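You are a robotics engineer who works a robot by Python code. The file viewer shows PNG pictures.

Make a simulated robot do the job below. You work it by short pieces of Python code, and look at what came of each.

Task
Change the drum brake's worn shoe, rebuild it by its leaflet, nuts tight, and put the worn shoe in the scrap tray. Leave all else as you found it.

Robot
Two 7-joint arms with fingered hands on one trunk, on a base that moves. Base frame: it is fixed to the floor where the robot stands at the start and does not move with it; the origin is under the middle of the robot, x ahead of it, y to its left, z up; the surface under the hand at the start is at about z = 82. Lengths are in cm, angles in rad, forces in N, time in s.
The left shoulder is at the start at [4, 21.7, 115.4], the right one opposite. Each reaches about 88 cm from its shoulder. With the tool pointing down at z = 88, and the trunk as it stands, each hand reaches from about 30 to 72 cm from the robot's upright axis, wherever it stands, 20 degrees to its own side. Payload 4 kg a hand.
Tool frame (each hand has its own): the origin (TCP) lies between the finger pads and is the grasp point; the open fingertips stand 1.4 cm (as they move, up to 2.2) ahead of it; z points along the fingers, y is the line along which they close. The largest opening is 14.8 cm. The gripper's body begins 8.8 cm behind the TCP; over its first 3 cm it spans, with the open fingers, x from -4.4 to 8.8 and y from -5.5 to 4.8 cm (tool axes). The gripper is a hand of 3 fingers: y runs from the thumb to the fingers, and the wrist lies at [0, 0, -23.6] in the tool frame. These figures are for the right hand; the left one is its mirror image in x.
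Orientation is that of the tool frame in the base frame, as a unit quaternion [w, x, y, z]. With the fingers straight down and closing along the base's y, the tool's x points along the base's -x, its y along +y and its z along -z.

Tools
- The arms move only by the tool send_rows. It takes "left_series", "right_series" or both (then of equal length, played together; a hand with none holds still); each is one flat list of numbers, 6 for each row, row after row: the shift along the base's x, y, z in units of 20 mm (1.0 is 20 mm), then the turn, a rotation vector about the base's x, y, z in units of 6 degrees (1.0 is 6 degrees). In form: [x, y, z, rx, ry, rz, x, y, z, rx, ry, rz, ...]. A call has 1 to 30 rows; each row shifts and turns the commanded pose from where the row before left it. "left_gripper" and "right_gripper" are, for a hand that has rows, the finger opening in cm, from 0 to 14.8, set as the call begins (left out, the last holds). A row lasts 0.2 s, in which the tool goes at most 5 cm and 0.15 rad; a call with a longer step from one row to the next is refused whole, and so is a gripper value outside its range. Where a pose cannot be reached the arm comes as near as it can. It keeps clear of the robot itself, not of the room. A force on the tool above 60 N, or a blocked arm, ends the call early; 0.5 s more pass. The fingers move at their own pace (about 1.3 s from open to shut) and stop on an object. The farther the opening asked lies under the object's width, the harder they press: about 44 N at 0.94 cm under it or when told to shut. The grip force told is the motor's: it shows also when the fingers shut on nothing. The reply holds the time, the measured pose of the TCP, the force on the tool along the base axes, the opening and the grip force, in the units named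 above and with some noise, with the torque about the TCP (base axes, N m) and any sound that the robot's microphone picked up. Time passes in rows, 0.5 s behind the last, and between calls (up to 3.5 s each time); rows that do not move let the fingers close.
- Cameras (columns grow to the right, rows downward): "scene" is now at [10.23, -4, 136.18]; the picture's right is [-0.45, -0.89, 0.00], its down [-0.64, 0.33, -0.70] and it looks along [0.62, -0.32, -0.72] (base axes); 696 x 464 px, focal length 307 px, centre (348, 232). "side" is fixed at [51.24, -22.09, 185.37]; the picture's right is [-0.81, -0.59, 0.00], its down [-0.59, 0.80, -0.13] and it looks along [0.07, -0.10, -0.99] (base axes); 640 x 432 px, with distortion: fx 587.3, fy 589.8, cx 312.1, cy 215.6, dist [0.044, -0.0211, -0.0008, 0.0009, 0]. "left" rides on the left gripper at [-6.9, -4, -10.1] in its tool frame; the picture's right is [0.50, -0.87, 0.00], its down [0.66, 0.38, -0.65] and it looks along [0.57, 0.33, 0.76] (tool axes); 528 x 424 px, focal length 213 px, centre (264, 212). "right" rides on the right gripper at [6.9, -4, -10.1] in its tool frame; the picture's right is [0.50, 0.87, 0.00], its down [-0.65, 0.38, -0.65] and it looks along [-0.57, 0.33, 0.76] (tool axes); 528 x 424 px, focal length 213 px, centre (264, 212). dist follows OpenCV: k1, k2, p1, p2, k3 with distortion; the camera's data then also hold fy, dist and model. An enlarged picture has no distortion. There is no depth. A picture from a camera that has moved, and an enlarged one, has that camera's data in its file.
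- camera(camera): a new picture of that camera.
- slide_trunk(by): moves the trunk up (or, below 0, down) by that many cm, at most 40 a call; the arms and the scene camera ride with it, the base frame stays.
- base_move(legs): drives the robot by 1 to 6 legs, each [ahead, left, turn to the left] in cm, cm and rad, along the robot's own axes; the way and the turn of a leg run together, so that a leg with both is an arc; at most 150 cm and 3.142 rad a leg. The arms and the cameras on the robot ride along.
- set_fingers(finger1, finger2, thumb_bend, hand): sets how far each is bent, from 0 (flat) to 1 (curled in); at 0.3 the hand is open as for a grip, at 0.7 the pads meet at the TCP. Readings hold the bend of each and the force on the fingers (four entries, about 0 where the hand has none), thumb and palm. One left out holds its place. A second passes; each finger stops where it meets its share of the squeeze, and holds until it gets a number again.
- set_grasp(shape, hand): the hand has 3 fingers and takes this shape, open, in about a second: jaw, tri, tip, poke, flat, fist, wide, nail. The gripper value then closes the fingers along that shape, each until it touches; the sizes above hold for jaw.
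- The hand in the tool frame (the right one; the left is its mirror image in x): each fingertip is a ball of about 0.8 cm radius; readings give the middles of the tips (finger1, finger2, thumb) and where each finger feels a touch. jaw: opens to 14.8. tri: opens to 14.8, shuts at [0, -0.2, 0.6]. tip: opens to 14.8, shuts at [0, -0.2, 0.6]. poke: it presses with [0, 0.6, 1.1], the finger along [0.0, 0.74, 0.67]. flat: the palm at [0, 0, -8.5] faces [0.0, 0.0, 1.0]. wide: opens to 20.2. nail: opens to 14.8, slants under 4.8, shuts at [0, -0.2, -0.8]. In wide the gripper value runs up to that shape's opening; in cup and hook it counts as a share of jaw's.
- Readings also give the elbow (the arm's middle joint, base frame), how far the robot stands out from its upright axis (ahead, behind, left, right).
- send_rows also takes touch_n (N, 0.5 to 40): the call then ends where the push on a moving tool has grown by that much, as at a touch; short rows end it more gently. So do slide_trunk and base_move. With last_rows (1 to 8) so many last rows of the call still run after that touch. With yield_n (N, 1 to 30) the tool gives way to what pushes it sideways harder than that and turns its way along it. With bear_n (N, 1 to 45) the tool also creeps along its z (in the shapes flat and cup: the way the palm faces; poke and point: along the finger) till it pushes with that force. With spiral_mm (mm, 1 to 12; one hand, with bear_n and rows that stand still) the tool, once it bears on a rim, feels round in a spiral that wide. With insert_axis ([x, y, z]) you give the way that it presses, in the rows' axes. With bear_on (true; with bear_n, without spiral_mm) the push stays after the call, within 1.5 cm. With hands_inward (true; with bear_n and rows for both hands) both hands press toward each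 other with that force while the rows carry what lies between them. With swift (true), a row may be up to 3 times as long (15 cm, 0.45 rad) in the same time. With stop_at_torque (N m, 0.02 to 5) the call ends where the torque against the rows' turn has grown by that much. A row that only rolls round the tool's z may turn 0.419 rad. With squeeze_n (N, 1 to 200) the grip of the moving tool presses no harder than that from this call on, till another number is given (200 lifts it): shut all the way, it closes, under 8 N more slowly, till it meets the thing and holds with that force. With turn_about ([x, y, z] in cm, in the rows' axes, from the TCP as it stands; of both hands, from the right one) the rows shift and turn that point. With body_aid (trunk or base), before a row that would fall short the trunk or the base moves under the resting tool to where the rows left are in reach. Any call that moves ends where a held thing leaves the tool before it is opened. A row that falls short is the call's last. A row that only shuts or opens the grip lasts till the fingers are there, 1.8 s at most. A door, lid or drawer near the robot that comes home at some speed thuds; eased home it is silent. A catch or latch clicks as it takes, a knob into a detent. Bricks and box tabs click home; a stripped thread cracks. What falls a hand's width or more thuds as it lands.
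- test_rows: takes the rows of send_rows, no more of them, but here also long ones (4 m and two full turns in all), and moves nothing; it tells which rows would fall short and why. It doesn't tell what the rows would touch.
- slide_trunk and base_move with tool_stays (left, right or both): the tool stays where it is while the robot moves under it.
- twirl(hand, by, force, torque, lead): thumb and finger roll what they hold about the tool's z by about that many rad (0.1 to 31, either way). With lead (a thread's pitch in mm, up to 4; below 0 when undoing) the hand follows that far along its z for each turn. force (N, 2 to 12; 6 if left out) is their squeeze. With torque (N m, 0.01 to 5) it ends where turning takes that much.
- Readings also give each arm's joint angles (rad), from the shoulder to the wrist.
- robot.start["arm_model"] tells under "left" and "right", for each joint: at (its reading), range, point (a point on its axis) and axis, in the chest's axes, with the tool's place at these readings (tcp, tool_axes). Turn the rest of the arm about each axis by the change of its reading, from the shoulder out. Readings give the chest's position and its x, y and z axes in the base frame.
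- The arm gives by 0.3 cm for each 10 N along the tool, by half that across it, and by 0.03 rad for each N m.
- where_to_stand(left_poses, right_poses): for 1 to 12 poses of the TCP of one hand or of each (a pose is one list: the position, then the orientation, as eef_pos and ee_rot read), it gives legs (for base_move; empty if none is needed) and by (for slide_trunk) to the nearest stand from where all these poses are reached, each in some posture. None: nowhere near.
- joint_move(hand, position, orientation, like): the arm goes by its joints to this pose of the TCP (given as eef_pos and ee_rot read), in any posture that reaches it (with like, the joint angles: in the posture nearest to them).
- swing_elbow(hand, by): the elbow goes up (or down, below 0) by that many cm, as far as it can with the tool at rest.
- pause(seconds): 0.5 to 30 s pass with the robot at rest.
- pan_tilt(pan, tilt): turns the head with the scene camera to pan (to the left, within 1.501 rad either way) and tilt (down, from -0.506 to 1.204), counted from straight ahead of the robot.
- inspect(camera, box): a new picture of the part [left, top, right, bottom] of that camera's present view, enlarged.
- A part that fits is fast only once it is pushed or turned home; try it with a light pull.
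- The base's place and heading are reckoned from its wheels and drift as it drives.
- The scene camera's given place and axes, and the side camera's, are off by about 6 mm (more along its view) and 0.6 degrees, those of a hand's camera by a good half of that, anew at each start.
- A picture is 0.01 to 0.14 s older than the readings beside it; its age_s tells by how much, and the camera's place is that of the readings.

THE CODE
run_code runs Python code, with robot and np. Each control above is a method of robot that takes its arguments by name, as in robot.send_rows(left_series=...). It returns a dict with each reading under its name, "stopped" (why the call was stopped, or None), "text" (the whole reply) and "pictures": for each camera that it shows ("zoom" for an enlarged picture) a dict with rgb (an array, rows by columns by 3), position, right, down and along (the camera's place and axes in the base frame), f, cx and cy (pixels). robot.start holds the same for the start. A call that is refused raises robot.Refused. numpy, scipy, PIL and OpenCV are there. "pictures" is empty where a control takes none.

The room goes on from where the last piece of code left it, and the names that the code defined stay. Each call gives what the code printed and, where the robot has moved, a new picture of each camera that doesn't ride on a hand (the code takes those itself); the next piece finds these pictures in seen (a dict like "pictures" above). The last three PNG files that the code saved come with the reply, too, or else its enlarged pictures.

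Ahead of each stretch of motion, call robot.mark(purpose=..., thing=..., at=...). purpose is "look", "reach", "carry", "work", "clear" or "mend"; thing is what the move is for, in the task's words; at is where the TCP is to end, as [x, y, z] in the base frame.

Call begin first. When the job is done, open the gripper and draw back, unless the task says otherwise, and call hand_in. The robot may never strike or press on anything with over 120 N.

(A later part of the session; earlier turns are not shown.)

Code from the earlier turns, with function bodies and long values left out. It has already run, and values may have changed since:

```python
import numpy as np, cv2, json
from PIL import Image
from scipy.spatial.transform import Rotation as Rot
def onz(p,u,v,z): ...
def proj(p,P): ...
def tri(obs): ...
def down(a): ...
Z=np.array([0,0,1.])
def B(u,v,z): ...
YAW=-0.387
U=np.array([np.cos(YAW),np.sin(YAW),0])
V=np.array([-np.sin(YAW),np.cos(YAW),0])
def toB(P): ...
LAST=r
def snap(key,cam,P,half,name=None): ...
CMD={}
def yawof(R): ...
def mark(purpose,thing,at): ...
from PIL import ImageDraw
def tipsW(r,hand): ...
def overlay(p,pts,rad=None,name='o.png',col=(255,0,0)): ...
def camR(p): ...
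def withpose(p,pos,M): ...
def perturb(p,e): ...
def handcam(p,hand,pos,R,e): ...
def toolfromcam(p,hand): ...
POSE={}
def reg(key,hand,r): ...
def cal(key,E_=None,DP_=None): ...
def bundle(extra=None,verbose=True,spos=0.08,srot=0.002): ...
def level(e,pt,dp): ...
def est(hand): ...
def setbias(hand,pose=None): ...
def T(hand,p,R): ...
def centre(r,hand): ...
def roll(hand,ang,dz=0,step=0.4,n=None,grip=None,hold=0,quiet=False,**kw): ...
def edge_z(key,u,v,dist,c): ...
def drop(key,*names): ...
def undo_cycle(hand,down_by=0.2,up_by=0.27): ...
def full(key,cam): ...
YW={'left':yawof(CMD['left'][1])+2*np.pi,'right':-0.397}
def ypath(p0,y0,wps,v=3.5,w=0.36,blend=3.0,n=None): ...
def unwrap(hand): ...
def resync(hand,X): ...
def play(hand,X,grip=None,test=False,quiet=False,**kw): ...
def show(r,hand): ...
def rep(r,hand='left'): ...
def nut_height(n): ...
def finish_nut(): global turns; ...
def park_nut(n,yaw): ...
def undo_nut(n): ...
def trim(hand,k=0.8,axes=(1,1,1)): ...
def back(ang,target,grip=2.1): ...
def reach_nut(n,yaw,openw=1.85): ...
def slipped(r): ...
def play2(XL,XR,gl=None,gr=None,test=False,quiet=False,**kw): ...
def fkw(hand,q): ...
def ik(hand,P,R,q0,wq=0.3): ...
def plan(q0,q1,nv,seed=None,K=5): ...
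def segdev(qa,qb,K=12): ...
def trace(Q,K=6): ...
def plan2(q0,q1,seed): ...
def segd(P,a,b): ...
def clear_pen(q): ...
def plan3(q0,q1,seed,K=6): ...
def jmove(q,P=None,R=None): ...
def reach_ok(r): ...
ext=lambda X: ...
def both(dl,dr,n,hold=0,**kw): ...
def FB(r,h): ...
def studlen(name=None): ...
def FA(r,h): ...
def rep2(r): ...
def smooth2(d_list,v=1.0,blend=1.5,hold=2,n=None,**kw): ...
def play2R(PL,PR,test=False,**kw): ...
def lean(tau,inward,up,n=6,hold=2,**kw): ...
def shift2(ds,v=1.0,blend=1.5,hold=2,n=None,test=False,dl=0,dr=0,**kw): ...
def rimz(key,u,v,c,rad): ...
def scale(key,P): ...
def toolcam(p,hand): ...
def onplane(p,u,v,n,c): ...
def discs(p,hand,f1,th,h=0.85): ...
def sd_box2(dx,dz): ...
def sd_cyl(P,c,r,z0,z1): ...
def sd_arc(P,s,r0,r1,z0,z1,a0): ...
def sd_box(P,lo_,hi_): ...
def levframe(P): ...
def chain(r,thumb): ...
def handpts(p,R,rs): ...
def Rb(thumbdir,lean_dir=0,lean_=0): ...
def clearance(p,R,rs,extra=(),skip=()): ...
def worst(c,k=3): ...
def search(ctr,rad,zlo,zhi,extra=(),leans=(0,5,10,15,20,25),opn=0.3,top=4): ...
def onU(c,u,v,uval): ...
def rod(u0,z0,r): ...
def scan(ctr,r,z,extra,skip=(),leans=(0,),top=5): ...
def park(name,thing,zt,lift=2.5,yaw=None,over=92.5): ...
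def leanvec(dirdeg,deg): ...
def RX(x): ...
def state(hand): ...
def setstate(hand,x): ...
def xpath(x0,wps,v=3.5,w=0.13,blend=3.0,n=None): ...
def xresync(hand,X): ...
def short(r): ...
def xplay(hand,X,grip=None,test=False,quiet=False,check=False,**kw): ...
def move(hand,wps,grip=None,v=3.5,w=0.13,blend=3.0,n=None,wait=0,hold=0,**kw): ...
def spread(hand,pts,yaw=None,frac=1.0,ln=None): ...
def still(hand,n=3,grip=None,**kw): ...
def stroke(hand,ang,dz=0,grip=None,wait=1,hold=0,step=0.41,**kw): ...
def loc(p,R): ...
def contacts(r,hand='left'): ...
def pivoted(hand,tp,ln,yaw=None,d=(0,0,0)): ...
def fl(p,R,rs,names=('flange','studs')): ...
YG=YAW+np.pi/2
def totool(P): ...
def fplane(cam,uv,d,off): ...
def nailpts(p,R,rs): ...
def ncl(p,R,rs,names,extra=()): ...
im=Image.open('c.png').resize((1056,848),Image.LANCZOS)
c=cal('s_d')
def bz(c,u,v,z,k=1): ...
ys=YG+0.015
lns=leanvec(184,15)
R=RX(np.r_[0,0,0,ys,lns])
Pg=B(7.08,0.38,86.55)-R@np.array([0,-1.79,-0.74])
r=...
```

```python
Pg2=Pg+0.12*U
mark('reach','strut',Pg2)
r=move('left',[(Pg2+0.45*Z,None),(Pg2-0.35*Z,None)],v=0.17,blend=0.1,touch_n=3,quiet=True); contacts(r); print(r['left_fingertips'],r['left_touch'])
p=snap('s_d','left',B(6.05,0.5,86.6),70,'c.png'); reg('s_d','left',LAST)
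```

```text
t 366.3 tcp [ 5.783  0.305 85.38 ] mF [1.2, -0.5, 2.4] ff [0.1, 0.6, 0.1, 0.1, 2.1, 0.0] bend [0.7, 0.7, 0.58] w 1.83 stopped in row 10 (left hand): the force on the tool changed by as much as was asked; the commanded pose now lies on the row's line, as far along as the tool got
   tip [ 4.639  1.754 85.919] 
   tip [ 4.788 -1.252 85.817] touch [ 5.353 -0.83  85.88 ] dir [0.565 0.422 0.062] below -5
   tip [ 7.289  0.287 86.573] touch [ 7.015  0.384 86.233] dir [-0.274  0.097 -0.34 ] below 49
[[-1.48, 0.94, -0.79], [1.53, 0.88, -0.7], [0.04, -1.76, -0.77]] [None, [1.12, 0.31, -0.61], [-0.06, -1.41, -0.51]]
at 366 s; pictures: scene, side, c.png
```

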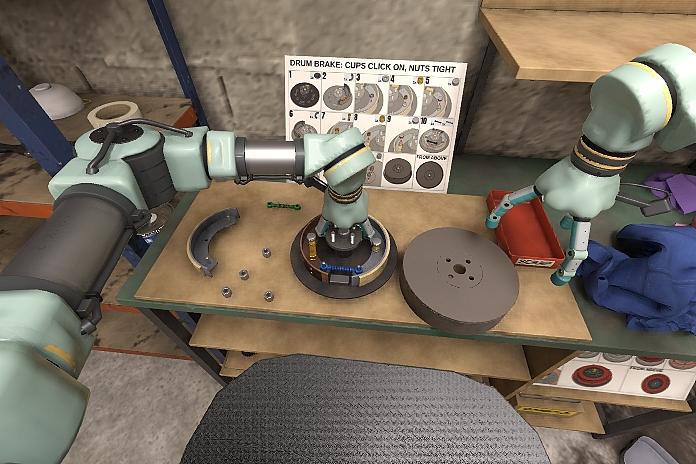

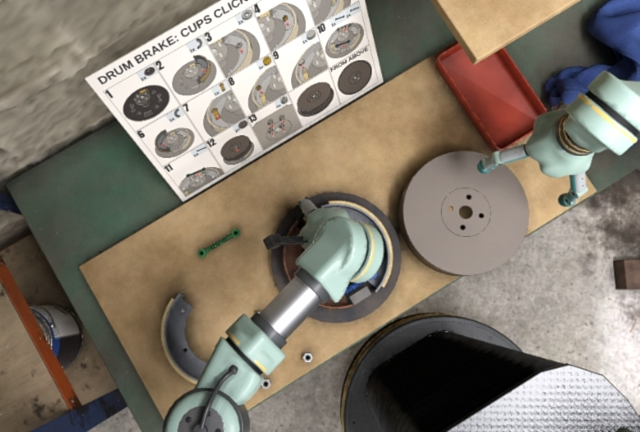

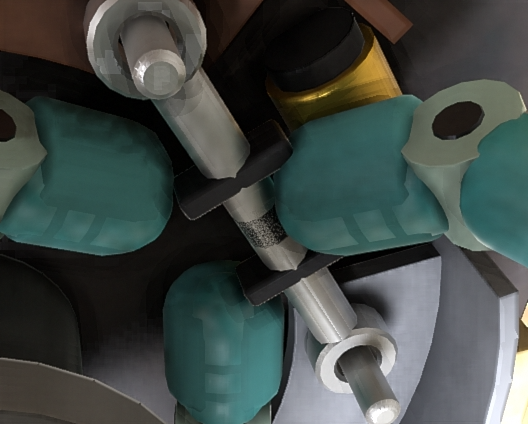

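```python
r=still('left',n=3,grip=0,squeeze_n=6,bear_n=3,quiet=True); contacts(r); print(r['left_fingertips'],r['left_touch'],r['left_gripper_force'])
print([l for l in r['text'].split('\n') if not l.startswith(('left_','right_'))])
p=snap('s_d','left',B(6.05,0.5,86.6),70,'c.png'); reg('s_d','left',LAST)
```

```text
t 368.1 tcp [ 5.719  0.355 85.26 ] mF [-0.51, 0.24, 2.8] ff [3.4, 4.4, 0.0, 0.1, 7.7, 0.1] bend [0.73, 0.73, 0.58] w 1.61 
   tip [ 4.891  1.45  85.968] touch [ 5.342  1.46  85.983] dir [0.451 0.01  0.015] below -2
   tip [ 4.756 -0.783 85.943] touch [ 5.332 -0.81  85.959] dir [ 0.575 -0.027  0.016] below -2
   tip [ 7.176  0.446 86.636] touch [ 6.787  0.38  86.233] dir [-0.389 -0.065 -0.403] below 46
[[-1.12, 0.6, -0.88], [1.11, 0.78, -0.92], [-0.07, -1.76, -0.96]] [[-1.12, 0.16, -0.78], [1.15, 0.22, -0.79], [-0.01, -1.28, -0.67]] 6.1
['time_s: 368.1', "left joints allow a turn about the tool's z of: [4.189, -2.443]", 'trunk travel left (down, up): [-32.5, 18.1]', 'robot x, y, heading: [3.11, -15.69, -0.402]', 'stands out: [61.1, 27.6, 38.4, 55.3]', 'chest position: [3.8, -15.83, 115.3]', 'chest axes: [[0.922, -0.3872, -0.0044], [0.3872, 0.922, 0.0009], [0.0037, -0.0025, 1.0]]', 'head pan, tilt: [0.12, 0.848]']
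at 368 s; pictures: scene, side, c.png
```

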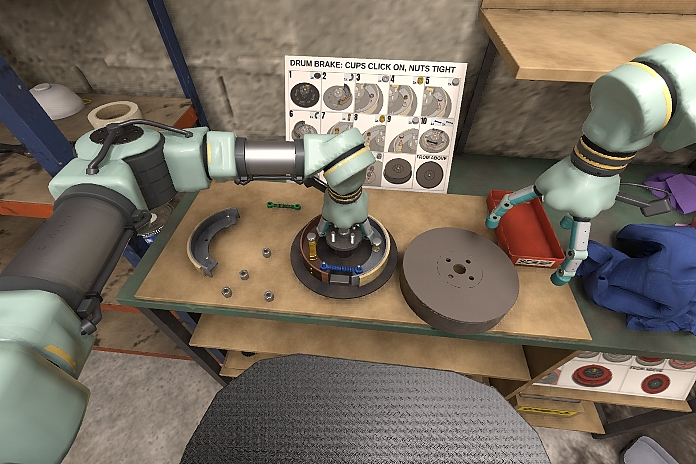

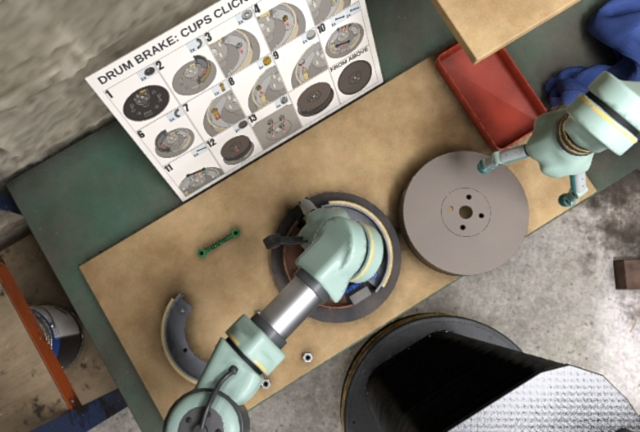

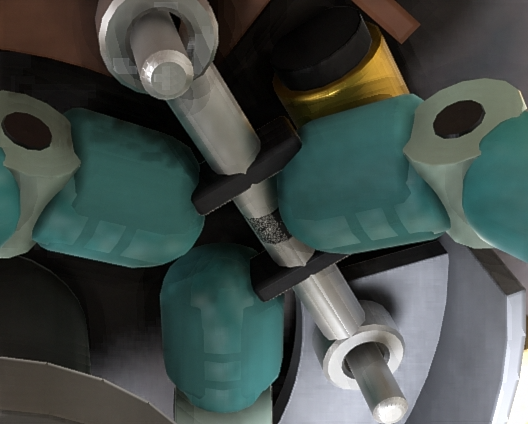

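```python
print('trim',trim('left',1.0),toB(CMD['left'][0]))
wp=pivoted('left',[0,-1.7,-0.85],leanvec(184,16.5),d=-0.27*U-0.22*Z)
mark('work','strut',wp[0])
r=move('left',[wp],n=3,hold=3,quiet=True); contacts(r); print(r['left_fingertips'],r['left_touch'],r['left_gripper_force'],r['left_wrist_torque'])
F=np.array(r['left_mean force']); print('F bench',F@U,F@V,F[2])
p=snap('s_d','left',B(6.05,0.5,86.6),70,'c.png'); reg('s_d','left',LAST)
```

```text
trim [ 0.114 -0.044 -0.107] [ 5.784  0.373 85.244]
t 369.4 tcp [ 5.623  0.219 85.25 ] mF [1.39, -0.95, 6.0] ff [3.9, 5.4, 0.0, 0.1, 9.1, 0.0] bend [0.73, 0.72, 0.58] w 1.66 
   tip [ 4.766  1.404 85.965] touch [ 5.422  1.328 85.938] dir [ 0.656 -0.076 -0.027] below 2
   tip [ 4.741 -0.856 85.901] touch [ 5.366 -0.883 85.834] dir [ 0.625 -0.027 -0.066] below 6
   tip [ 7.111  0.136 86.573] touch [ 6.534  0.216 86.405] dir [-0.577  0.08  -0.169] below 16
[[-1.21, 0.6, -0.91], [1.05, 0.68, -0.89], [0.1, -1.8, -0.85]] [[-1.12, -0.02, -0.7], [1.09, 0.1, -0.65], [0.01, -1.2, -0.85]] 6.2 [0.02, 0.03, -0.01]
F bench 1.6457445734089595 -0.3551405342888383 6.0
at 369 s; pictures: scene, side, c.png
```

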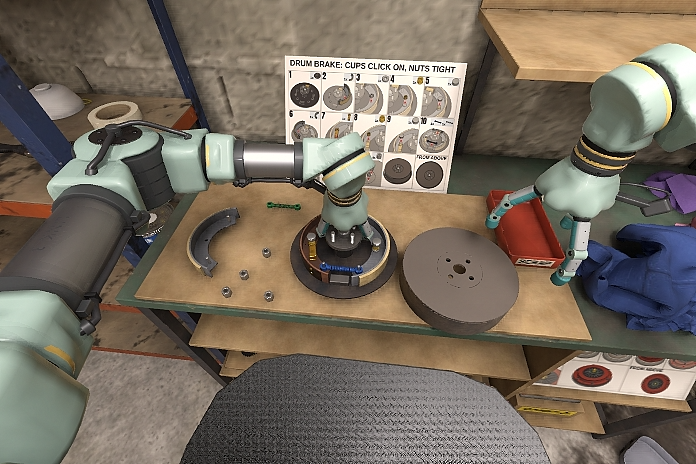

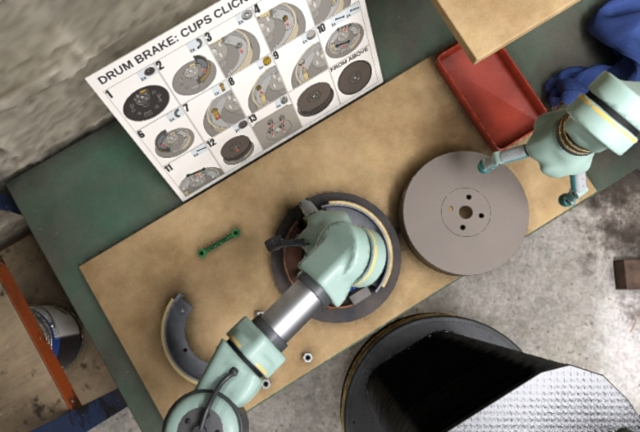

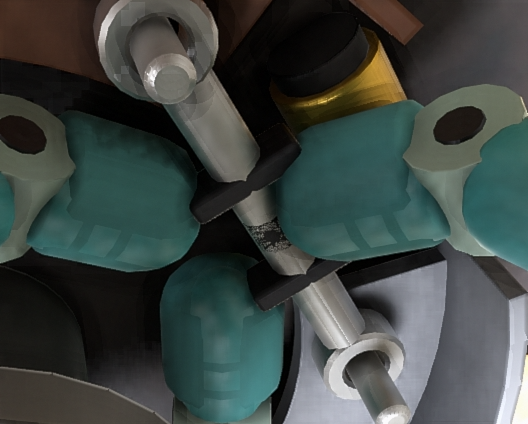

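```python
p0=CMD['left'][0].copy()
mark('work','strut',p0+1.1*Z)
r=move('left',[(p0+0.35*Z+0.06*U+0.05*V,None),(p0+1.1*Z+0.08*U+0.08*V,None)],v=0.2,blend=0.1,hold=2,quiet=True); contacts(r); print(r['left_fingertips'],r['left_touch'],r['left_gripper_force'],r['left_wrist_torque'])
F=np.array(r.get('left_mean force') or r['left_force']); print('F bench',F@U,F@V,F[2])
p=snap('s_d','left',B(6.05,0.5,87.3),75,'c.png'); reg('s_d','left',LAST)
```

```text
t 371.5 tcp [ 5.567  0.541 86.04 ] mF [0.09, -0.62, -0.68] ff [2.7, 3.3, 0.0, 0.0, 5.7, 0.0] bend [0.72, 0.72, 0.58] w 1.56 
   tip [ 4.711  1.726 86.758] touch [ 5.305  1.669 86.691] dir [ 0.594 -0.057 -0.067] below 6
   tip [ 4.774 -0.741 86.546] touch [ 5.323 -0.632 86.73 ] dir [0.549 0.109 0.183] below -18
   tip [ 7.058  0.457 87.361] touch [ 6.507  0.559 87.066] dir [-0.551  0.102 -0.295] below 28
[[-1.21, 0.6, -0.91], [1.26, 0.64, -0.73], [0.1, -1.8, -0.85]] [[-1.14, 0.05, -0.68], [1.16, 0.06, -0.75], [-0.01, -1.19, -0.72]] 6.1 [0.02, 0.0, 0.0]
F bench 0.31733951989801484 -0.5401811076952779 -0.68
at 372 s; pictures: scene, side, c.png
```

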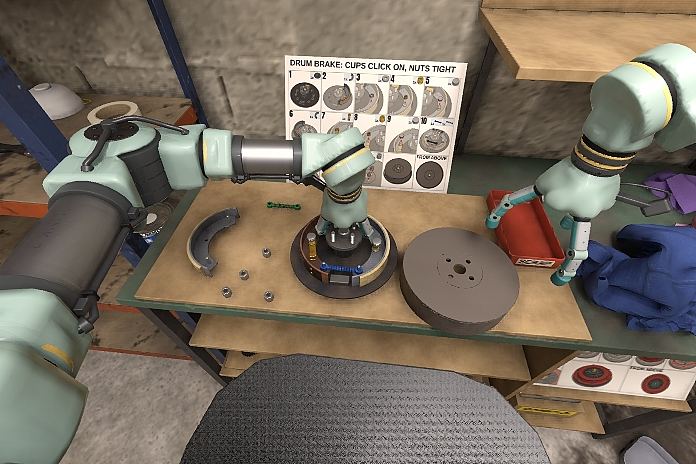

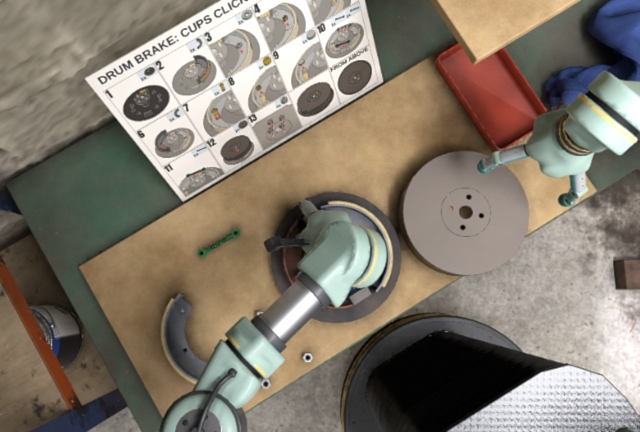

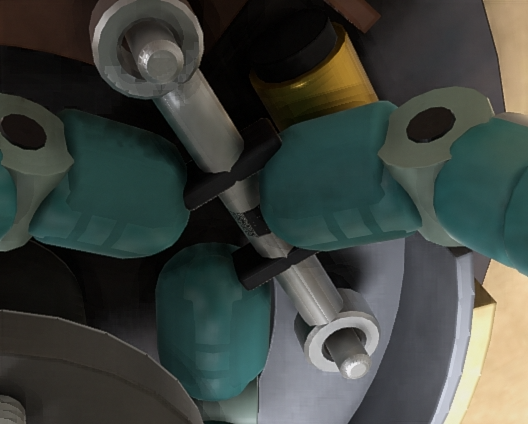

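```python
p=snap('g_side','side',B(13.3,16,84.3),32,'a.png')
p=snap('g_scene','scene',B(13.3,16,84.3),30,'b.png')
```

```text
at 372 s; pictures: a.png, b.png
```

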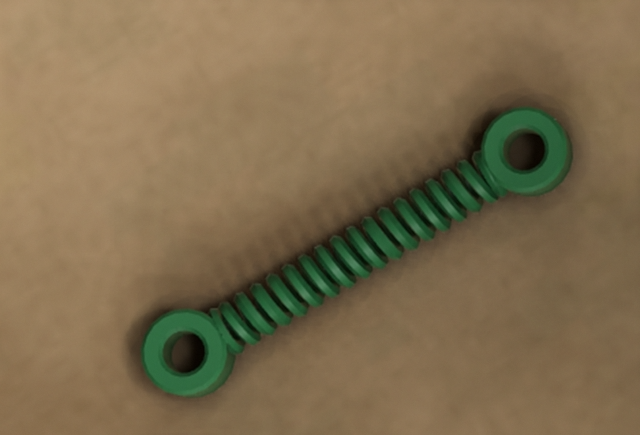

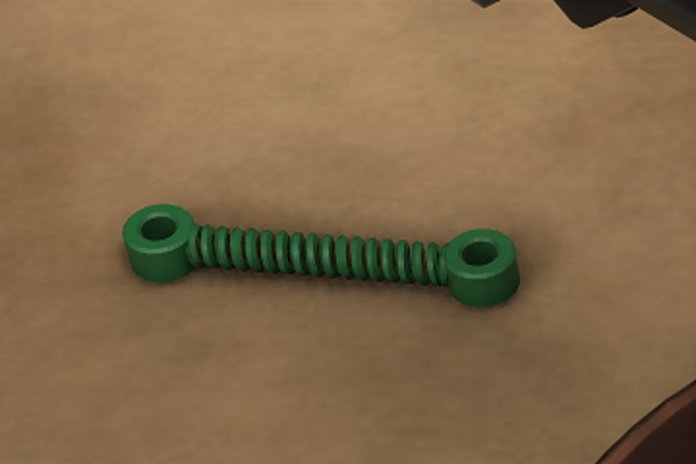

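```python
a,b=cal('g_side'),cal('g_scene')
for n,ua,ub in (('L',(184.5,353),(157.5,228.5)),('R',(525.5,151),(481,253))):
    print(n,tri([(a,*ua),(b,*ub)]) if False else '',bz(a,*ua,84.7),bz(b,*ub,84.7))
c=cal('s_d'); h,pp,RR=POSE['s_d']
print('tcp',toB(pp))
for z in (87.4,87.6): print(z,bz(c,146,47,z),bz(c,345,345,z))
print('posts',bz(c,161,61,88),bz(c,354,366,88))
```

```text
L  [12.97 19.59 84.7 ] [12.84 19.63 84.7 ]
R  [12.9  12.83 84.7 ] [12.79 12.8  84.7 ]
tcp [ 5.581  0.556 85.962]
87.4 [ 6.11  3.98 87.4 ] [ 6.12 -2.8  87.4 ]
87.6 [ 6.12  4.05 87.6 ] [ 6.14 -2.58 87.6 ]
posts [ 6.21  3.94 88.  ] [ 6.08 -2.72 88.  ]
at 372 s; pictures: none, as the robot has not moved
```

```python
p0=CMD['left'][0].copy(); print(toB(p0),trim('left',0.5))
p0=CMD['left'][0].copy()
Ps=B(12.89-0.54,16.21-0.06,84.0)
mark('carry','strut',Ps)
r=move('left',[(p0+1.6*Z-0.04*V,None),(p0+2.4*Z+0.7*U,None)],v=0.45,blend=0.3,touch_n=2.5,quiet=True); contacts(r)
if not r['stopped'] and r['left_finger forces'][4]>3:
    r=move('left',[(B(7.3,1.2,91.5),None),(B(11.5,12,91),None),(Ps+3*Z,None),(Ps+1.0*Z,None)],v=[1.5,2.5,2.5,1.0],blend=2.0,quiet=True); contacts(r)
p=snap('s_d','left',B(12.9,16.2,85.3),80,'c.png'); reg('s_d','left',LAST)
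p=snap('g_scene2','scene',B(13.0,16,85.3),30,'b.png')
```

```text
[ 5.628  0.456 86.087] [-0.003  0.055 -0.063]
t 373.7 tcp [ 6.352  0.364 88.51 ] mF [-0.2, -0.9, -0.7] ff [3.3, 2.7, 0.0, 0.0, 5.1, 0.1] bend [0.75, 0.74, 0.59] w 1.19 
   tip [ 5.479  1.147 89.414] touch [ 6.111  1.064 88.972] dir [ 0.631 -0.082 -0.442] below 35
   tip [ 5.538 -0.511 89.278] touch [ 6.186 -0.485 89.02 ] dir [ 0.648  0.026 -0.258] below 22
   tip [ 7.689  0.32  89.641] touch [ 7.352  0.4   88.939] dir [-0.338  0.081 -0.702] below 64
t 377.9 tcp [12.411 16.127 84.97 ] mF [0.1, 0.0, -0.3] ff [3.6, 2.7, 0.0, 0.0, 5.0, 0.0] bend [0.75, 0.74, 0.59] w 1.16 
   tip [11.574 16.87  85.863] touch [12.17  16.816 85.505] dir [ 0.596 -0.054 -0.358] below 31
   tip [11.611 15.331 85.827] touch [12.249 15.338 85.43 ] dir [ 0.637  0.008 -0.397] below 32
   tip [13.748 16.082 86.101] touch [13.419 16.134 85.338] dir [-0.33   0.052 -0.763] below 66
at 378 s; pictures: scene, side, c.png, b.png
```

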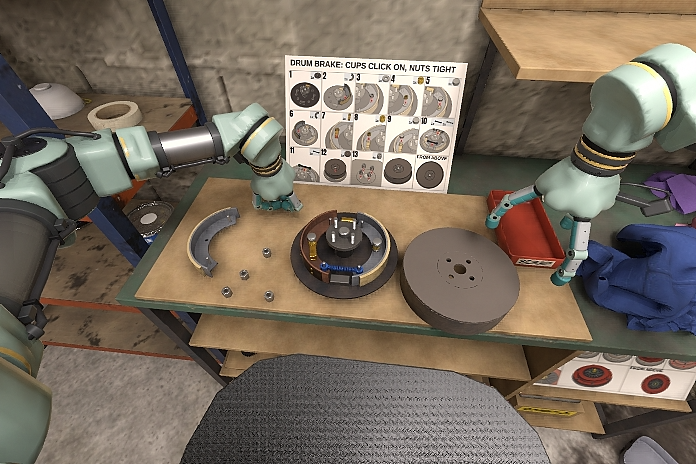

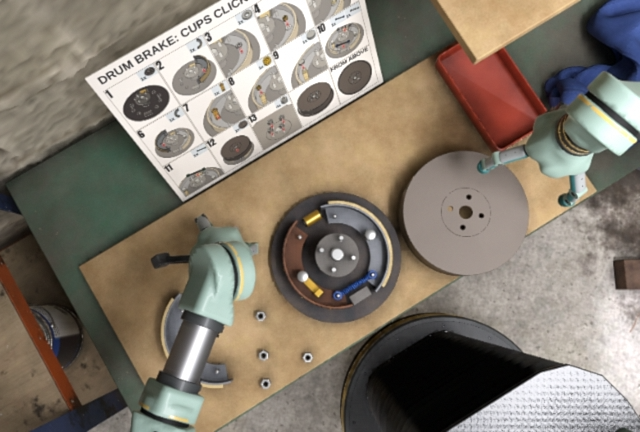

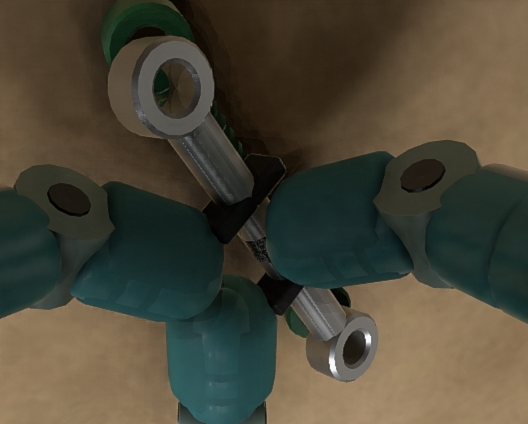

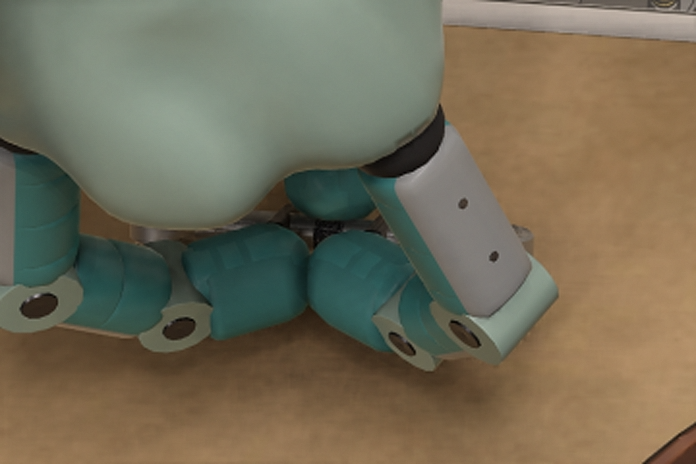

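```python
c=cal('s_d'); h,pp,RR=POSE['s_d']
def circ(Cb,rad,axis,n=60):
    a=np.array(axis,float); a/=np.linalg.norm(a); e1=np.cross(a,[0,1,0.01]); e1/=np.linalg.norm(e1); e2=np.cross(a,e1); t=np.linspace(0,2*np.pi,n)
    Q=np.array(Cb)+rad*(np.outer(np.cos(t),e1)+np.outer(np.sin(t),e2)); return np.array([B(*q) for q in Q])
def draw(p,curves,name,k=2,cols=None):
    im=Image.fromarray(p['rgb']).convert('RGB'); im=im.resize((im.width*k,im.height*k),Image.LANCZOS); d=ImageDraw.Draw(im)
    for i,cv in enumerate(curves):
        uv=proj(p,cv)*k+(k-1)/2; d.line([tuple(x) for x in uv],fill=(cols[i] if cols else (255,0,0)),width=1)
    im.save(name)
def bar_curves(x,hh=0.35,half=3.38):
    u,v,z,roll,yw,pit=x; Q=Rot.from_euler('yxz',[roll,pit,yw]).as_matrix(); ax=Q@[0,0,1.]; out=[]
    for s in (1,-1):
        C=np.array([u,v,z])+Q@[0,s*half,0]
        out+=[circ(C+hh*ax,0.725,ax),circ(C+hh*ax,0.37,ax),circ(C-hh*ax,0.725,ax)]
    return out
from scipy.optimize import least_squares
def fitbar(c,obs,x0,hh=0.35,prior=None):
    def res(x):
        cv=[proj(c,q) for q in bar_curves(x,hh)]; out=[]
        for i,pts in obs.items():
            A=cv[i]
            for q in pts:
                d=A[1:]-A[:-1]; t=np.clip(((q-A[:-1])*d).sum(1)/(d*d).sum(1),0,1); out.append(np.linalg.norm(A[:-1]+t[:,None]*d-q,axis=1).min())
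        if prior is not None: out+=list((x-x0)*prior)
        return out
    s=least_squares(res,x0); return s.x,np.sqrt(np.mean(s.fun**2))
obs={0:[(137,92),(214,84),(182,40),(170,136),(148,58),(203,118)],1:[(154,90),(200,86),(180,58),(174,118)],2:[(108,85),(118,52),(125,120)],3:[(378,340),(334,356),(362,313),(347,381)],4:[(343,350),(367,342),(358,329),(351,364)],5:[(307,345),(316,368)]}
obs={k:[np.array(q,float) for q in v] for k,v in obs.items()}
x,e=fitbar(c,obs,np.array([13.1,16.2,85.5,0.6,0,0]),prior=np.array([0,0,3,0,0,10])); print(x,np.degrees(x[3:]),e,toB(pp))
g=bar_curves([12.89,16.21,84.2,0,-0.009,0],0.5)
draw(c,bar_curves(x)+g,'c.png',cols=[(255,0,0)]*6+[(0,255,255)]*6)
```

```text
[13.007 16.078 85.507  0.55   0.027  0.046] [31.539  1.552  2.614] 2.109140915773002 [12.362 16.139 85.025]
at 378 s; pictures: c.png
```

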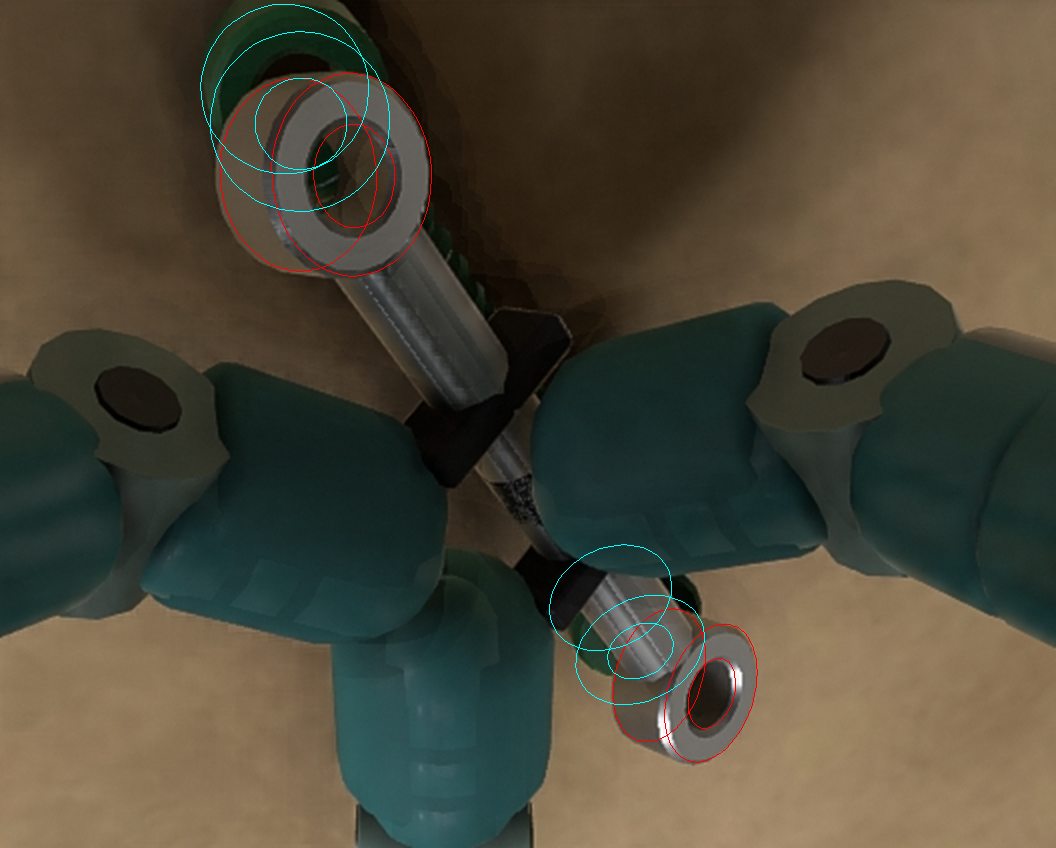

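```python
print(trim('left',1.0))
pe,Re=est('left'); tp=RX(state('left')).T@(B(13.01,16.08,85.42)-pp); print(tp)
wp=pivoted('left',tp,leanvec(182,34),yaw=YW['left']-0.03,d=-0.15*U+0.28*V+0.05*Z)
mark('carry','strut',wp[0]-0.45*Z)
r=move('left',[wp],w=0.09,touch_n=2,quiet=True); contacts(r)
if not r['stopped']:
    print(trim('left',0.8))
    r=move('left',[(wp[0]-0.9*Z,None)],v=0.12,touch_n=1.2,quiet=True); contacts(r)
p=snap('s_d','left',B(12.9,16.2,85.0),80,'c.png'); reg('s_d','left',LAST)
```

```text
[ 0.007 -0.014  0.025]
[ 0.064 -0.733 -0.196]
resync to measured 0.23
t 379.6 tcp [12.507 16.263 84.84 ] mF [-0.8, -0.1, 2.4] ff [0.1, 4.5, 0.1, 0.1, 0.0, 0.0] bend [0.74, 0.74, 0.63] w 0.01 stopped in row 6 (left hand): the held thing left the tool; the commanded pose is now the measured one
   tip [11.823 16.903 85.263] touch [12.234 15.837 85.148] dir [ 0.41  -1.066 -0.116] below 6
   tip [11.911 15.553 85.302] touch [12.234 15.837 85.148] dir [ 0.322  0.284 -0.154] below 20
   tip [12.876 16.208 85.934] touch [12.234 15.837 85.148] dir [-0.643 -0.371 -0.786] below 47
at 380 s; pictures: scene, side, c.png
```

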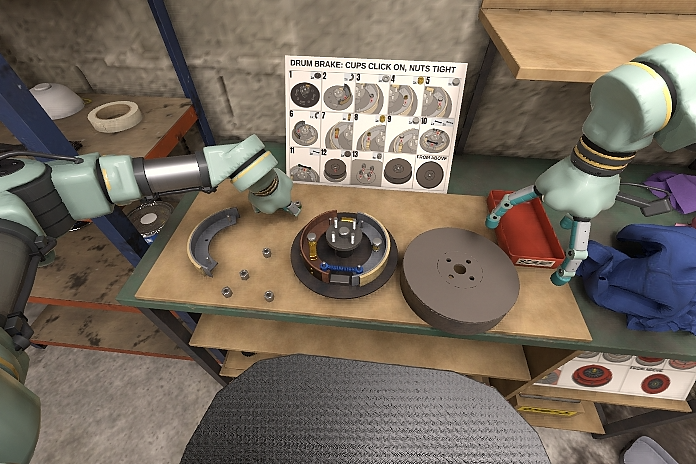

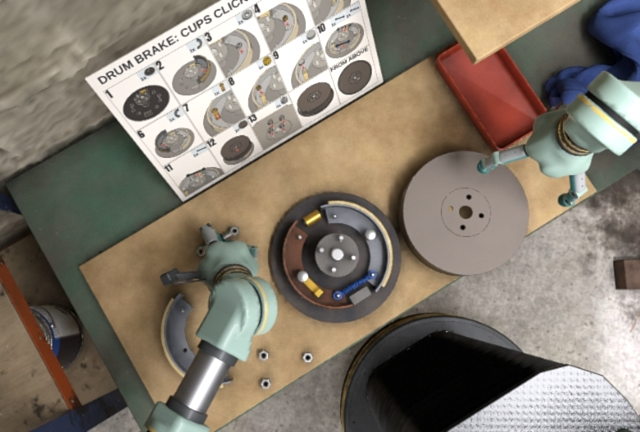

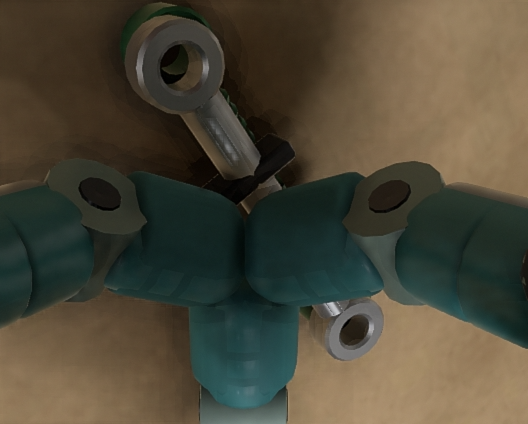

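```python
print(state('left'),toB(CMD['left'][0]))
p0=CMD['left'][0].copy()
mark('clear','strut',p0+2.2*Z)
r=move('left',[(p0+2.2*Z-0.2*U,None)],v=0.7,quiet=True); contacts(r)
p=snap('s_d','left',B(12.9,16.2,85.0),70,'c.png'); reg('s_d','left',LAST)
p=snap('g_side2','side',B(13.3,16,84.3),32,'a.png')
```

```text
[ 69.085 -18.561  84.95    1.176  -0.179  -0.493] [12.475 16.249 84.95 ]
t 381.2 tcp [12.334 16.29  86.99 ] mF [0.8, 0.0, 0.2] ff [0.1, 0.1, 0.0, 0.0, 0.0, 0.1] bend [0.74, 0.75, 0.64] w 0.01 
   tip [11.617 16.819 87.395] 
   tip [11.712 15.708 87.486] 
   tip [12.689 16.268 87.956]
at 381 s; pictures: scene, side, c.png, a.png
```

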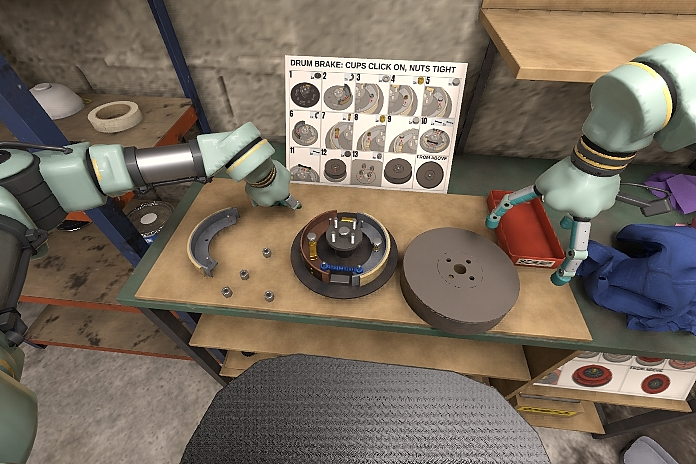

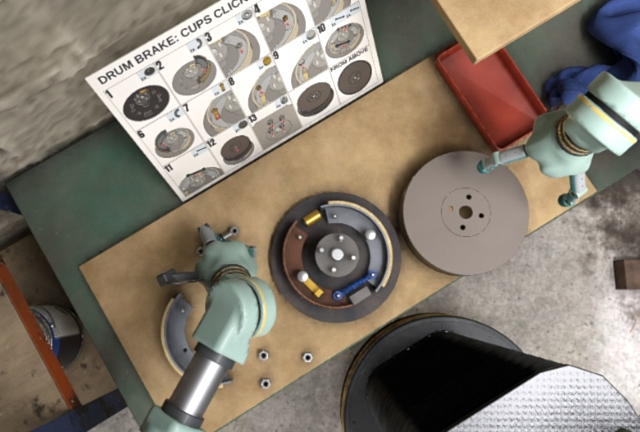

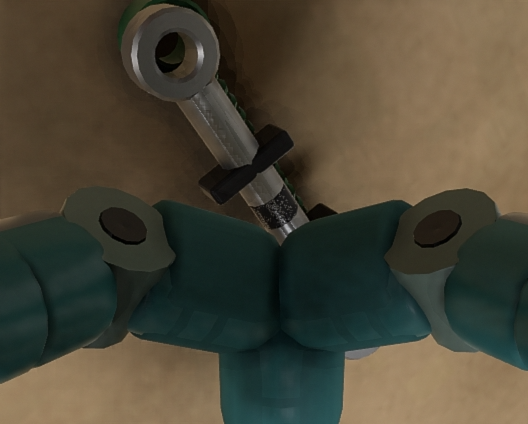

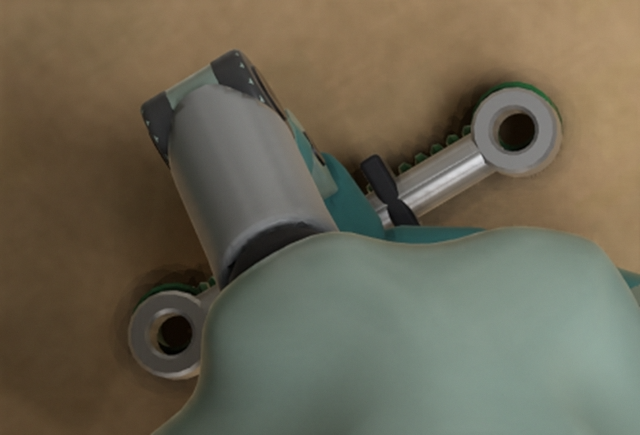

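```python
p=snap('b_side','side',B(-4.5,1.5,87),42,'a.png')
p=snap('b_scene','scene',B(-4.5,1.5,87),34,'b.png')
```

```text
at 381 s; pictures: a.png, b.png
```

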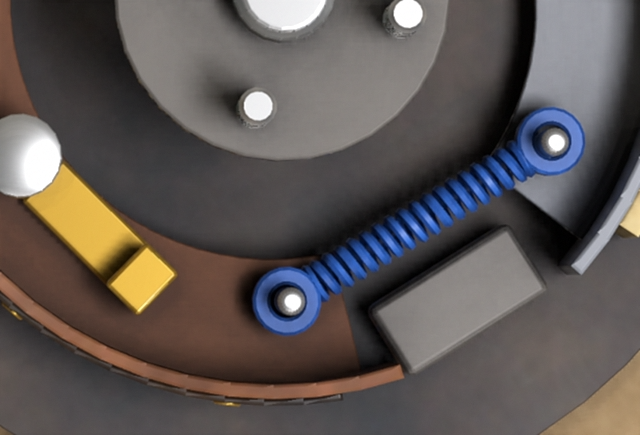

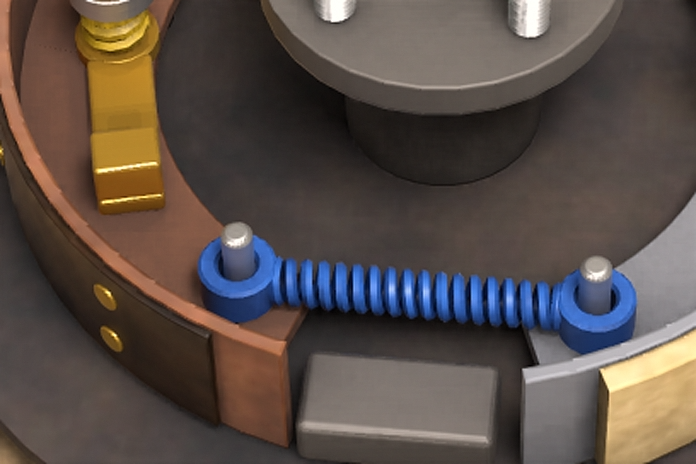

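```python
a,b=cal('b_side'),cal('b_scene')
def t2(a,ua,b,ub):
    X,e=tri([(a,*ua),(b,*ub)]); return np.round(toB(X),2),e
print('postL',t2(a,(290,301),b,(237,233))); print('postR',t2(a,(555,142),b,(596,267)))
print('eyeL',t2(a,(287,300.5),b,(236.5,266))); print('eyeR',t2(a,(550.5,141),b,(597.5,300)))
print('anchor',[bz(a,*q,85.9) for q in ((370,306),(505,227),(546,287),(411,372))])
print('webs',[bz(a,*q,86.1) for q in ((338,278),(357,372),(510,187),(577,237))])
print('lever',t2(a,(142,279),b,(127,147)))
yb=YAW-np.pi/2
for ln in (0,4,8):
    R=RX(np.r_[0,0,0,yb,leanvec(0,ln)]); r0=1.65
    P=B(-5.4-1.25,0.0,86.3)-R@np.array([0,-r0,-0.75])
    print(ln,'tcp',toB(P),'fing',toB(P+R@np.array([0,r0/2,-0.87])))
    for dz in (0,1.5,2.2,3): print('    ',dz,ncl(P+dz*Z,R,[r0]*3,('flange','studs','webL','webR','posts','rimL','rimR','anchor')))
```

```text
postL (array([-5.29,  3.46, 87.95]), [0.01, 0.01])
postR (array([-5.38, -3.23, 87.95]), [0.0, 0.0])
eyeL (array([-5.28,  3.51, 86.88]), [0.02, 0.02])
eyeR (array([-5.35, -3.27, 86.84]), [0.01, 0.01])
anchor [array([-6.36,  1.97, 85.9 ]), array([-6.45, -1.49, 85.9 ]), array([-8.04, -1.56, 85.9 ]), array([-8.06,  1.96, 85.9 ])]
webs [array([-5.47,  2.25, 86.1 ]), array([-7.43,  2.98, 86.1 ]), array([-5.76, -2.03, 86.1 ]), array([-7.46, -2.71, 86.1 ])]
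lever (array([-3.22,  5.93, 87.54]), [0.01, 0.01])
0 tcp [-5.   -0.   85.55] fing [-4.175  0.    86.42 ]
     0 ([('flange', [1.07, 0.8, 3.83]), ('studs', [1.45, 1.17, 5.32]), ('webL', [2.85, 0.46, 1.69]), ('webR', [0.33, 2.53, 1.38]), ('posts', [0.88, 1.05, 2.4]), ('rimL', [4.43, 2.72, 1.56]), ('rimR', [2.4, 4.14, 1.21]), ('anchor', [1.53, 1.53, -0.15])], ('palm low', np.float64(94.4)))
     1.5 ([('flange', [0.67, 0.44, 3.01]), ('studs', [1.34, 1.07, 4.62]), ('webL', [3.36, 1.55, 2.33]), ('webR', [1.49, 3.08, 2.09]), ('posts', [0.95, 1.14, 2.4]), ('rimL', [4.43, 2.92, 1.58]), ('rimR', [2.77, 4.14, 1.23]), ('anchor', [2.36, 2.36, 1.35])], ('palm low', np.float64(95.9)))
     2.2 ([('flange', [0.45, 0.26, 2.78]), ('studs', [1.14, 0.95, 4.41]), ('webL', [3.75, 2.19, 2.81]), ('webR', [2.14, 3.49, 2.6]), ('posts', [1.22, 1.41, 2.49]), ('rimL', [4.48, 2.99, 1.75]), ('rimR', [2.84, 4.2, 1.42]), ('anchor', [2.89, 2.89, 2.05])], ('palm low', np.float64(96.6)))
     3 ([('flange', [0.39, 0.22, 2.68]), ('studs', [1.04, 0.87, 4.28]), ('webL', [4.28, 2.94, 3.43]), ('webR', [2.9, 4.05, 3.25]), ('posts', [1.71, 1.9, 2.76]), ('rimL', [4.65, 3.22, 2.11]), ('rimR', [3.08, 4.37, 1.83]), ('anchor', [3.56, 3.56, 2.85])], ('palm low', np.float64(97.4)))
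4 tcp [-5.056  0.    85.437] fing [-4.173 -0.    86.247]
     0 ([('flange', [1.07, 0.77, 3.83]), ('studs', [1.21, 0.9, 5.32]), ('webL', [2.83, 0.39, 1.69]), ('webR', [0.25, 2.51, 1.38]), ('posts', [0.9, 1.08, 2.4]), ('rimL', [4.43, 2.72, 1.56]), ('rimR', [2.4, 4.15, 1.21]), ('anchor', [1.48, 1.48, -0.15])], ('palm low', np.float64(93.93)))
     1.5 ([('flange', [0.68, 0.42, 3.01]), ('studs', [1.35, 1.08, 4.62]), ('webL', [3.28, 1.41, 2.33]), ('webR', [1.33, 2.99, 2.09]), ('posts', [0.92, 1.11, 2.4]), ('rimL', [4.43, 2.93, 1.59]), ('rimR', [2.76, 4.15, 1.24]), ('anchor', [2.24, 2.24, 1.35])], ('palm low', np.float64(95.43)))
     2.2 ([('flange', [0.49, 0.3, 2.78]), ('studs', [1.18, 0.92, 4.41]), ('webL', [3.65, 2.03, 2.81]), ('webR', [1.97, 3.39, 2.6]), ('posts', [1.13, 1.33, 2.49]), ('rimL', [4.46, 2.97, 1.77]), ('rimR', [2.82, 4.18, 1.44]), ('anchor', [2.76, 2.76, 2.05])], ('palm low', np.float64(96.13)))
     3 ([('flange', [0.38, 0.2, 2.68]), ('studs', [1.01, 0.84, 4.28]), ('webL', [4.16, 2.78, 3.43]), ('webR', [2.73, 3.92, 3.25]), ('posts', [1.59, 1.77, 2.76]), ('rimL', [4.6, 3.16, 2.14]), ('rimR', [3.02, 4.33, 1.85]), ('anchor', [3.42, 3.42, 2.85])], ('palm low', np.float64(96.93)))
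8 tcp [-5.12   0.    85.328] fing [-4.182  0.    86.074]
     0 ([('flange', [0.86, 0.58, 3.83]), ('studs', [0.96, 0.65, 5.32]), ('webL', [2.81, 0.34, 1.69]), ('webR', [0.19, 2.49, 1.38]), ('posts', [0.91, 1.09, 2.4]), ('rimL', [4.42, 2.7, 1.56]), ('rimR', [2.36, 4.14, 1.21]), ('anchor', [1.43, 1.43, -0.15])], ('palm low', np.float64(93.43)))
     1.5 ([('flange', [0.69, 0.42, 3.01]), ('studs', [1.41, 1.11, 4.62]), ('webL', [3.2, 1.25, 2.33]), ('webR', [1.18, 2.91, 2.09]), ('posts', [0.91, 1.1, 2.4]), ('rimL', [4.42, 2.92, 1.6]), ('rimR', [2.75, 4.14, 1.25]), ('anchor', [2.11, 2.11, 1.35])], ('palm low', np.float64(94.93)))
     2.2 ([('flange', [0.56, 0.31, 2.78]), ('studs', [1.2, 0.94, 4.41]), ('webL', [3.55, 1.87, 2.81]), ('webR', [1.81, 3.28, 2.6]), ('posts', [1.05, 1.25, 2.49]), ('rimL', [4.44, 2.94, 1.79]), ('rimR', [2.79, 4.15, 1.46]), ('anchor', [2.62, 2.62, 2.05])], ('palm low', np.float64(95.63)))
     3 ([('flange', [0.37, 0.19, 2.68]), ('studs', [1.02, 0.83, 4.28]), ('webL', [4.04, 2.61, 3.43]), ('webR', [2.57, 3.8, 3.25]), ('posts', [1.47, 1.65, 2.76]), ('rimL', [4.55, 3.1, 2.15]), ('rimR', [2.95, 4.28, 1.86]), ('anchor', [3.26, 3.26, 2.85])], ('palm low', np.float64(96.43)))
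at 381 s; pictures: none, as the robot has not moved
```

```python
yb=YAW-np.pi/2-0.01; lnb=leanvec(0,4); R=RX(np.r_[0,0,0,yb,lnb])
Pb=B(-5.31-1.25,0.12,86.25)-R@np.array([0,-1.67,-0.75]); print(toB(Pb))
mark('reach','blue spring',Pb)
wps=spread('left',[B(10,15,92),B(0,9,95),B(-5.5,2,94.6)],yb,1.0,lnb)+[(Pb+4*Z-0.25*U,None),(Pb+1.6*Z,None)]
r=move('left',wps,grip=2.2,v=[3,3,3,2,1.0],w=0.145,blend=1.5,quiet=True); contacts(r); print(r['left_fingertips'],r['left_joint angles'])
print(trim('left'))
p=snap('b_d','left',B(-5.3,0.1,86.6),85,'c.png'); reg('b_d','left',LAST)
```

```text
[-4.946  0.103 85.385]
t 387.7 tcp [-5.081  0.067 86.9  ] mF [0.3, 0.0, -1.1] ff [0.0, 0.0, 0.0, 0.0, 0.1, 0.0] bend [0.7, 0.7, 0.57] w 2.1 
   tip [-4.034 -1.486 87.737] 
   tip [-4.003  1.675 87.65 ] 
   tip [-6.963  0.073 87.803] 
[[-1.55, 0.98, -0.92], [1.61, 1.03, -0.81], [0.02, -1.94, -0.77]] [1.749, 0.351, -1.969, 1.831, -1.84, 1.447, -2.135]
[-0.091  0.074 -0.021]
at 388 s; pictures: scene, side, c.png
```

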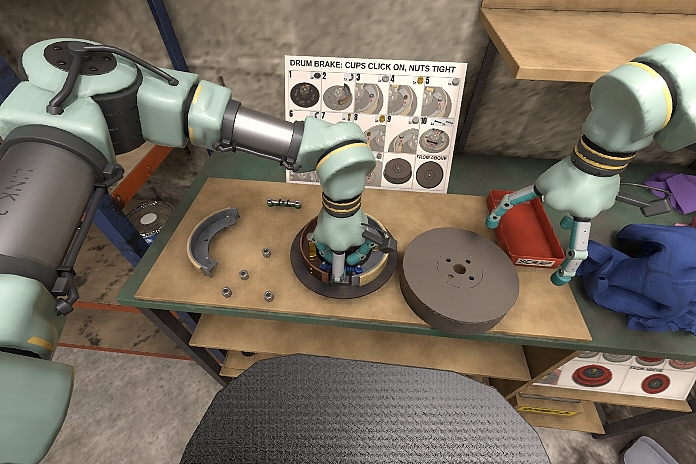

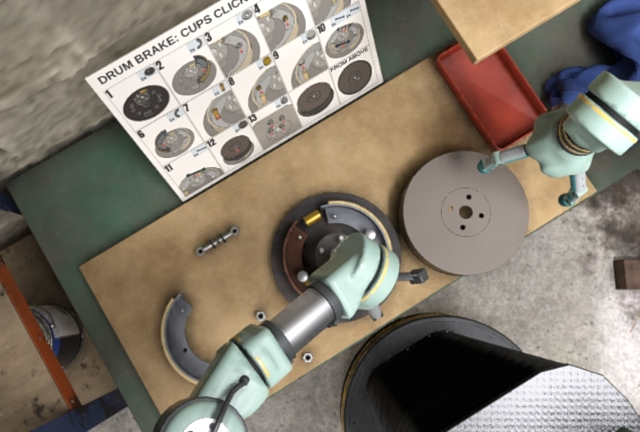

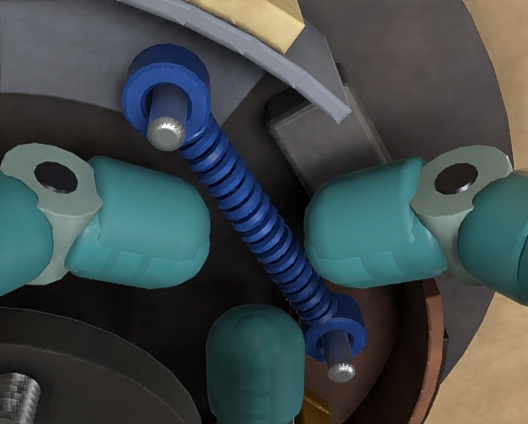

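```python
c=cal('b_d'); pR=bz(c,166,133,87.95); pL=bz(c,341,371,87.95); print(pR,pL,toB(POSE['b_d'][1]))
du=(pR[0]+pL[0])/2-(-5.335); print('du',du)
Pb2=Pb+np.clip(du,-0.15,0.15)*U
mark('reach','blue spring',Pb2)
r=move('left',[(Pb2+0.9*Z,None),(Pb2-0.3*Z,None)],v=[0.4,0.18],blend=0.1,touch_n=2,quiet=True); contacts(r)
r=still('left',n=3,grip=0,squeeze_n=6,bear_n=2,quiet=True); contacts(r); print(r['left_fingertips'],r['left_touch'])
F=np.array(r.get('left_mean force') or r['left_force']); print('F bench',F@U,F@V,F[2])
p=snap('b_d','left',B(-5.3,0.1,86.6),85,'c.png'); reg('b_d','left',LAST)
```

```text
[-5.31 -3.2  87.95] [-5.27  3.38 87.95] [-5.086  0.146 86.959]
du 0.04500000000000082
t 390.1 tcp [-4.955  0.022 85.57 ] mF [0.5, 0.2, 1.1] ff [0.0, 0.1, 0.0, 0.0, 1.0, 0.0] bend [0.7, 0.7, 0.57] w 2.14 stopped in row 9 (left hand): the force on the tool changed by as much as was asked; the commanded pose now lies on the row's line, as far along as the tool got
   tip [-3.909 -1.533 86.406] 
   tip [-3.877  1.628 86.324] 
   tip [-6.838  0.026 86.471] touch [-6.331 -0.485 85.78 ] dir [ 0.506 -0.511 -0.691] below 44
t 391.6 tcp [-4.923  0.024 85.57 ] mF [1.18, -0.7, 1.51] ff [6.5, 6.3, 0.0, 0.1, 5.1, 0.1] bend [0.75, 0.75, 0.59] w 0.87 
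   tip [-4.494 -0.553 86.528] touch [-4.655 -0.231 86.241] dir [-0.161  0.322 -0.287] below 39
   tip [-4.396  0.618 86.4  ] touch [-4.613  0.319 86.293] dir [-0.217 -0.3   -0.108] below 16
   tip [-6.501  0.042 86.522] touch [-5.89   0.055 86.369] dir [ 0.611  0.013 -0.153] below 14
[[-0.57, 0.36, -0.99], [0.6, 0.47, -0.86], [0.03, -1.64, -0.84]] [[-0.25, 0.22, -0.69], [0.3, 0.26, -0.74], [0.04, -1.02, -0.73]]
F bench 1.3569220312203067 -0.202885685027201 1.51
at 392 s; pictures: scene, side, c.png
```

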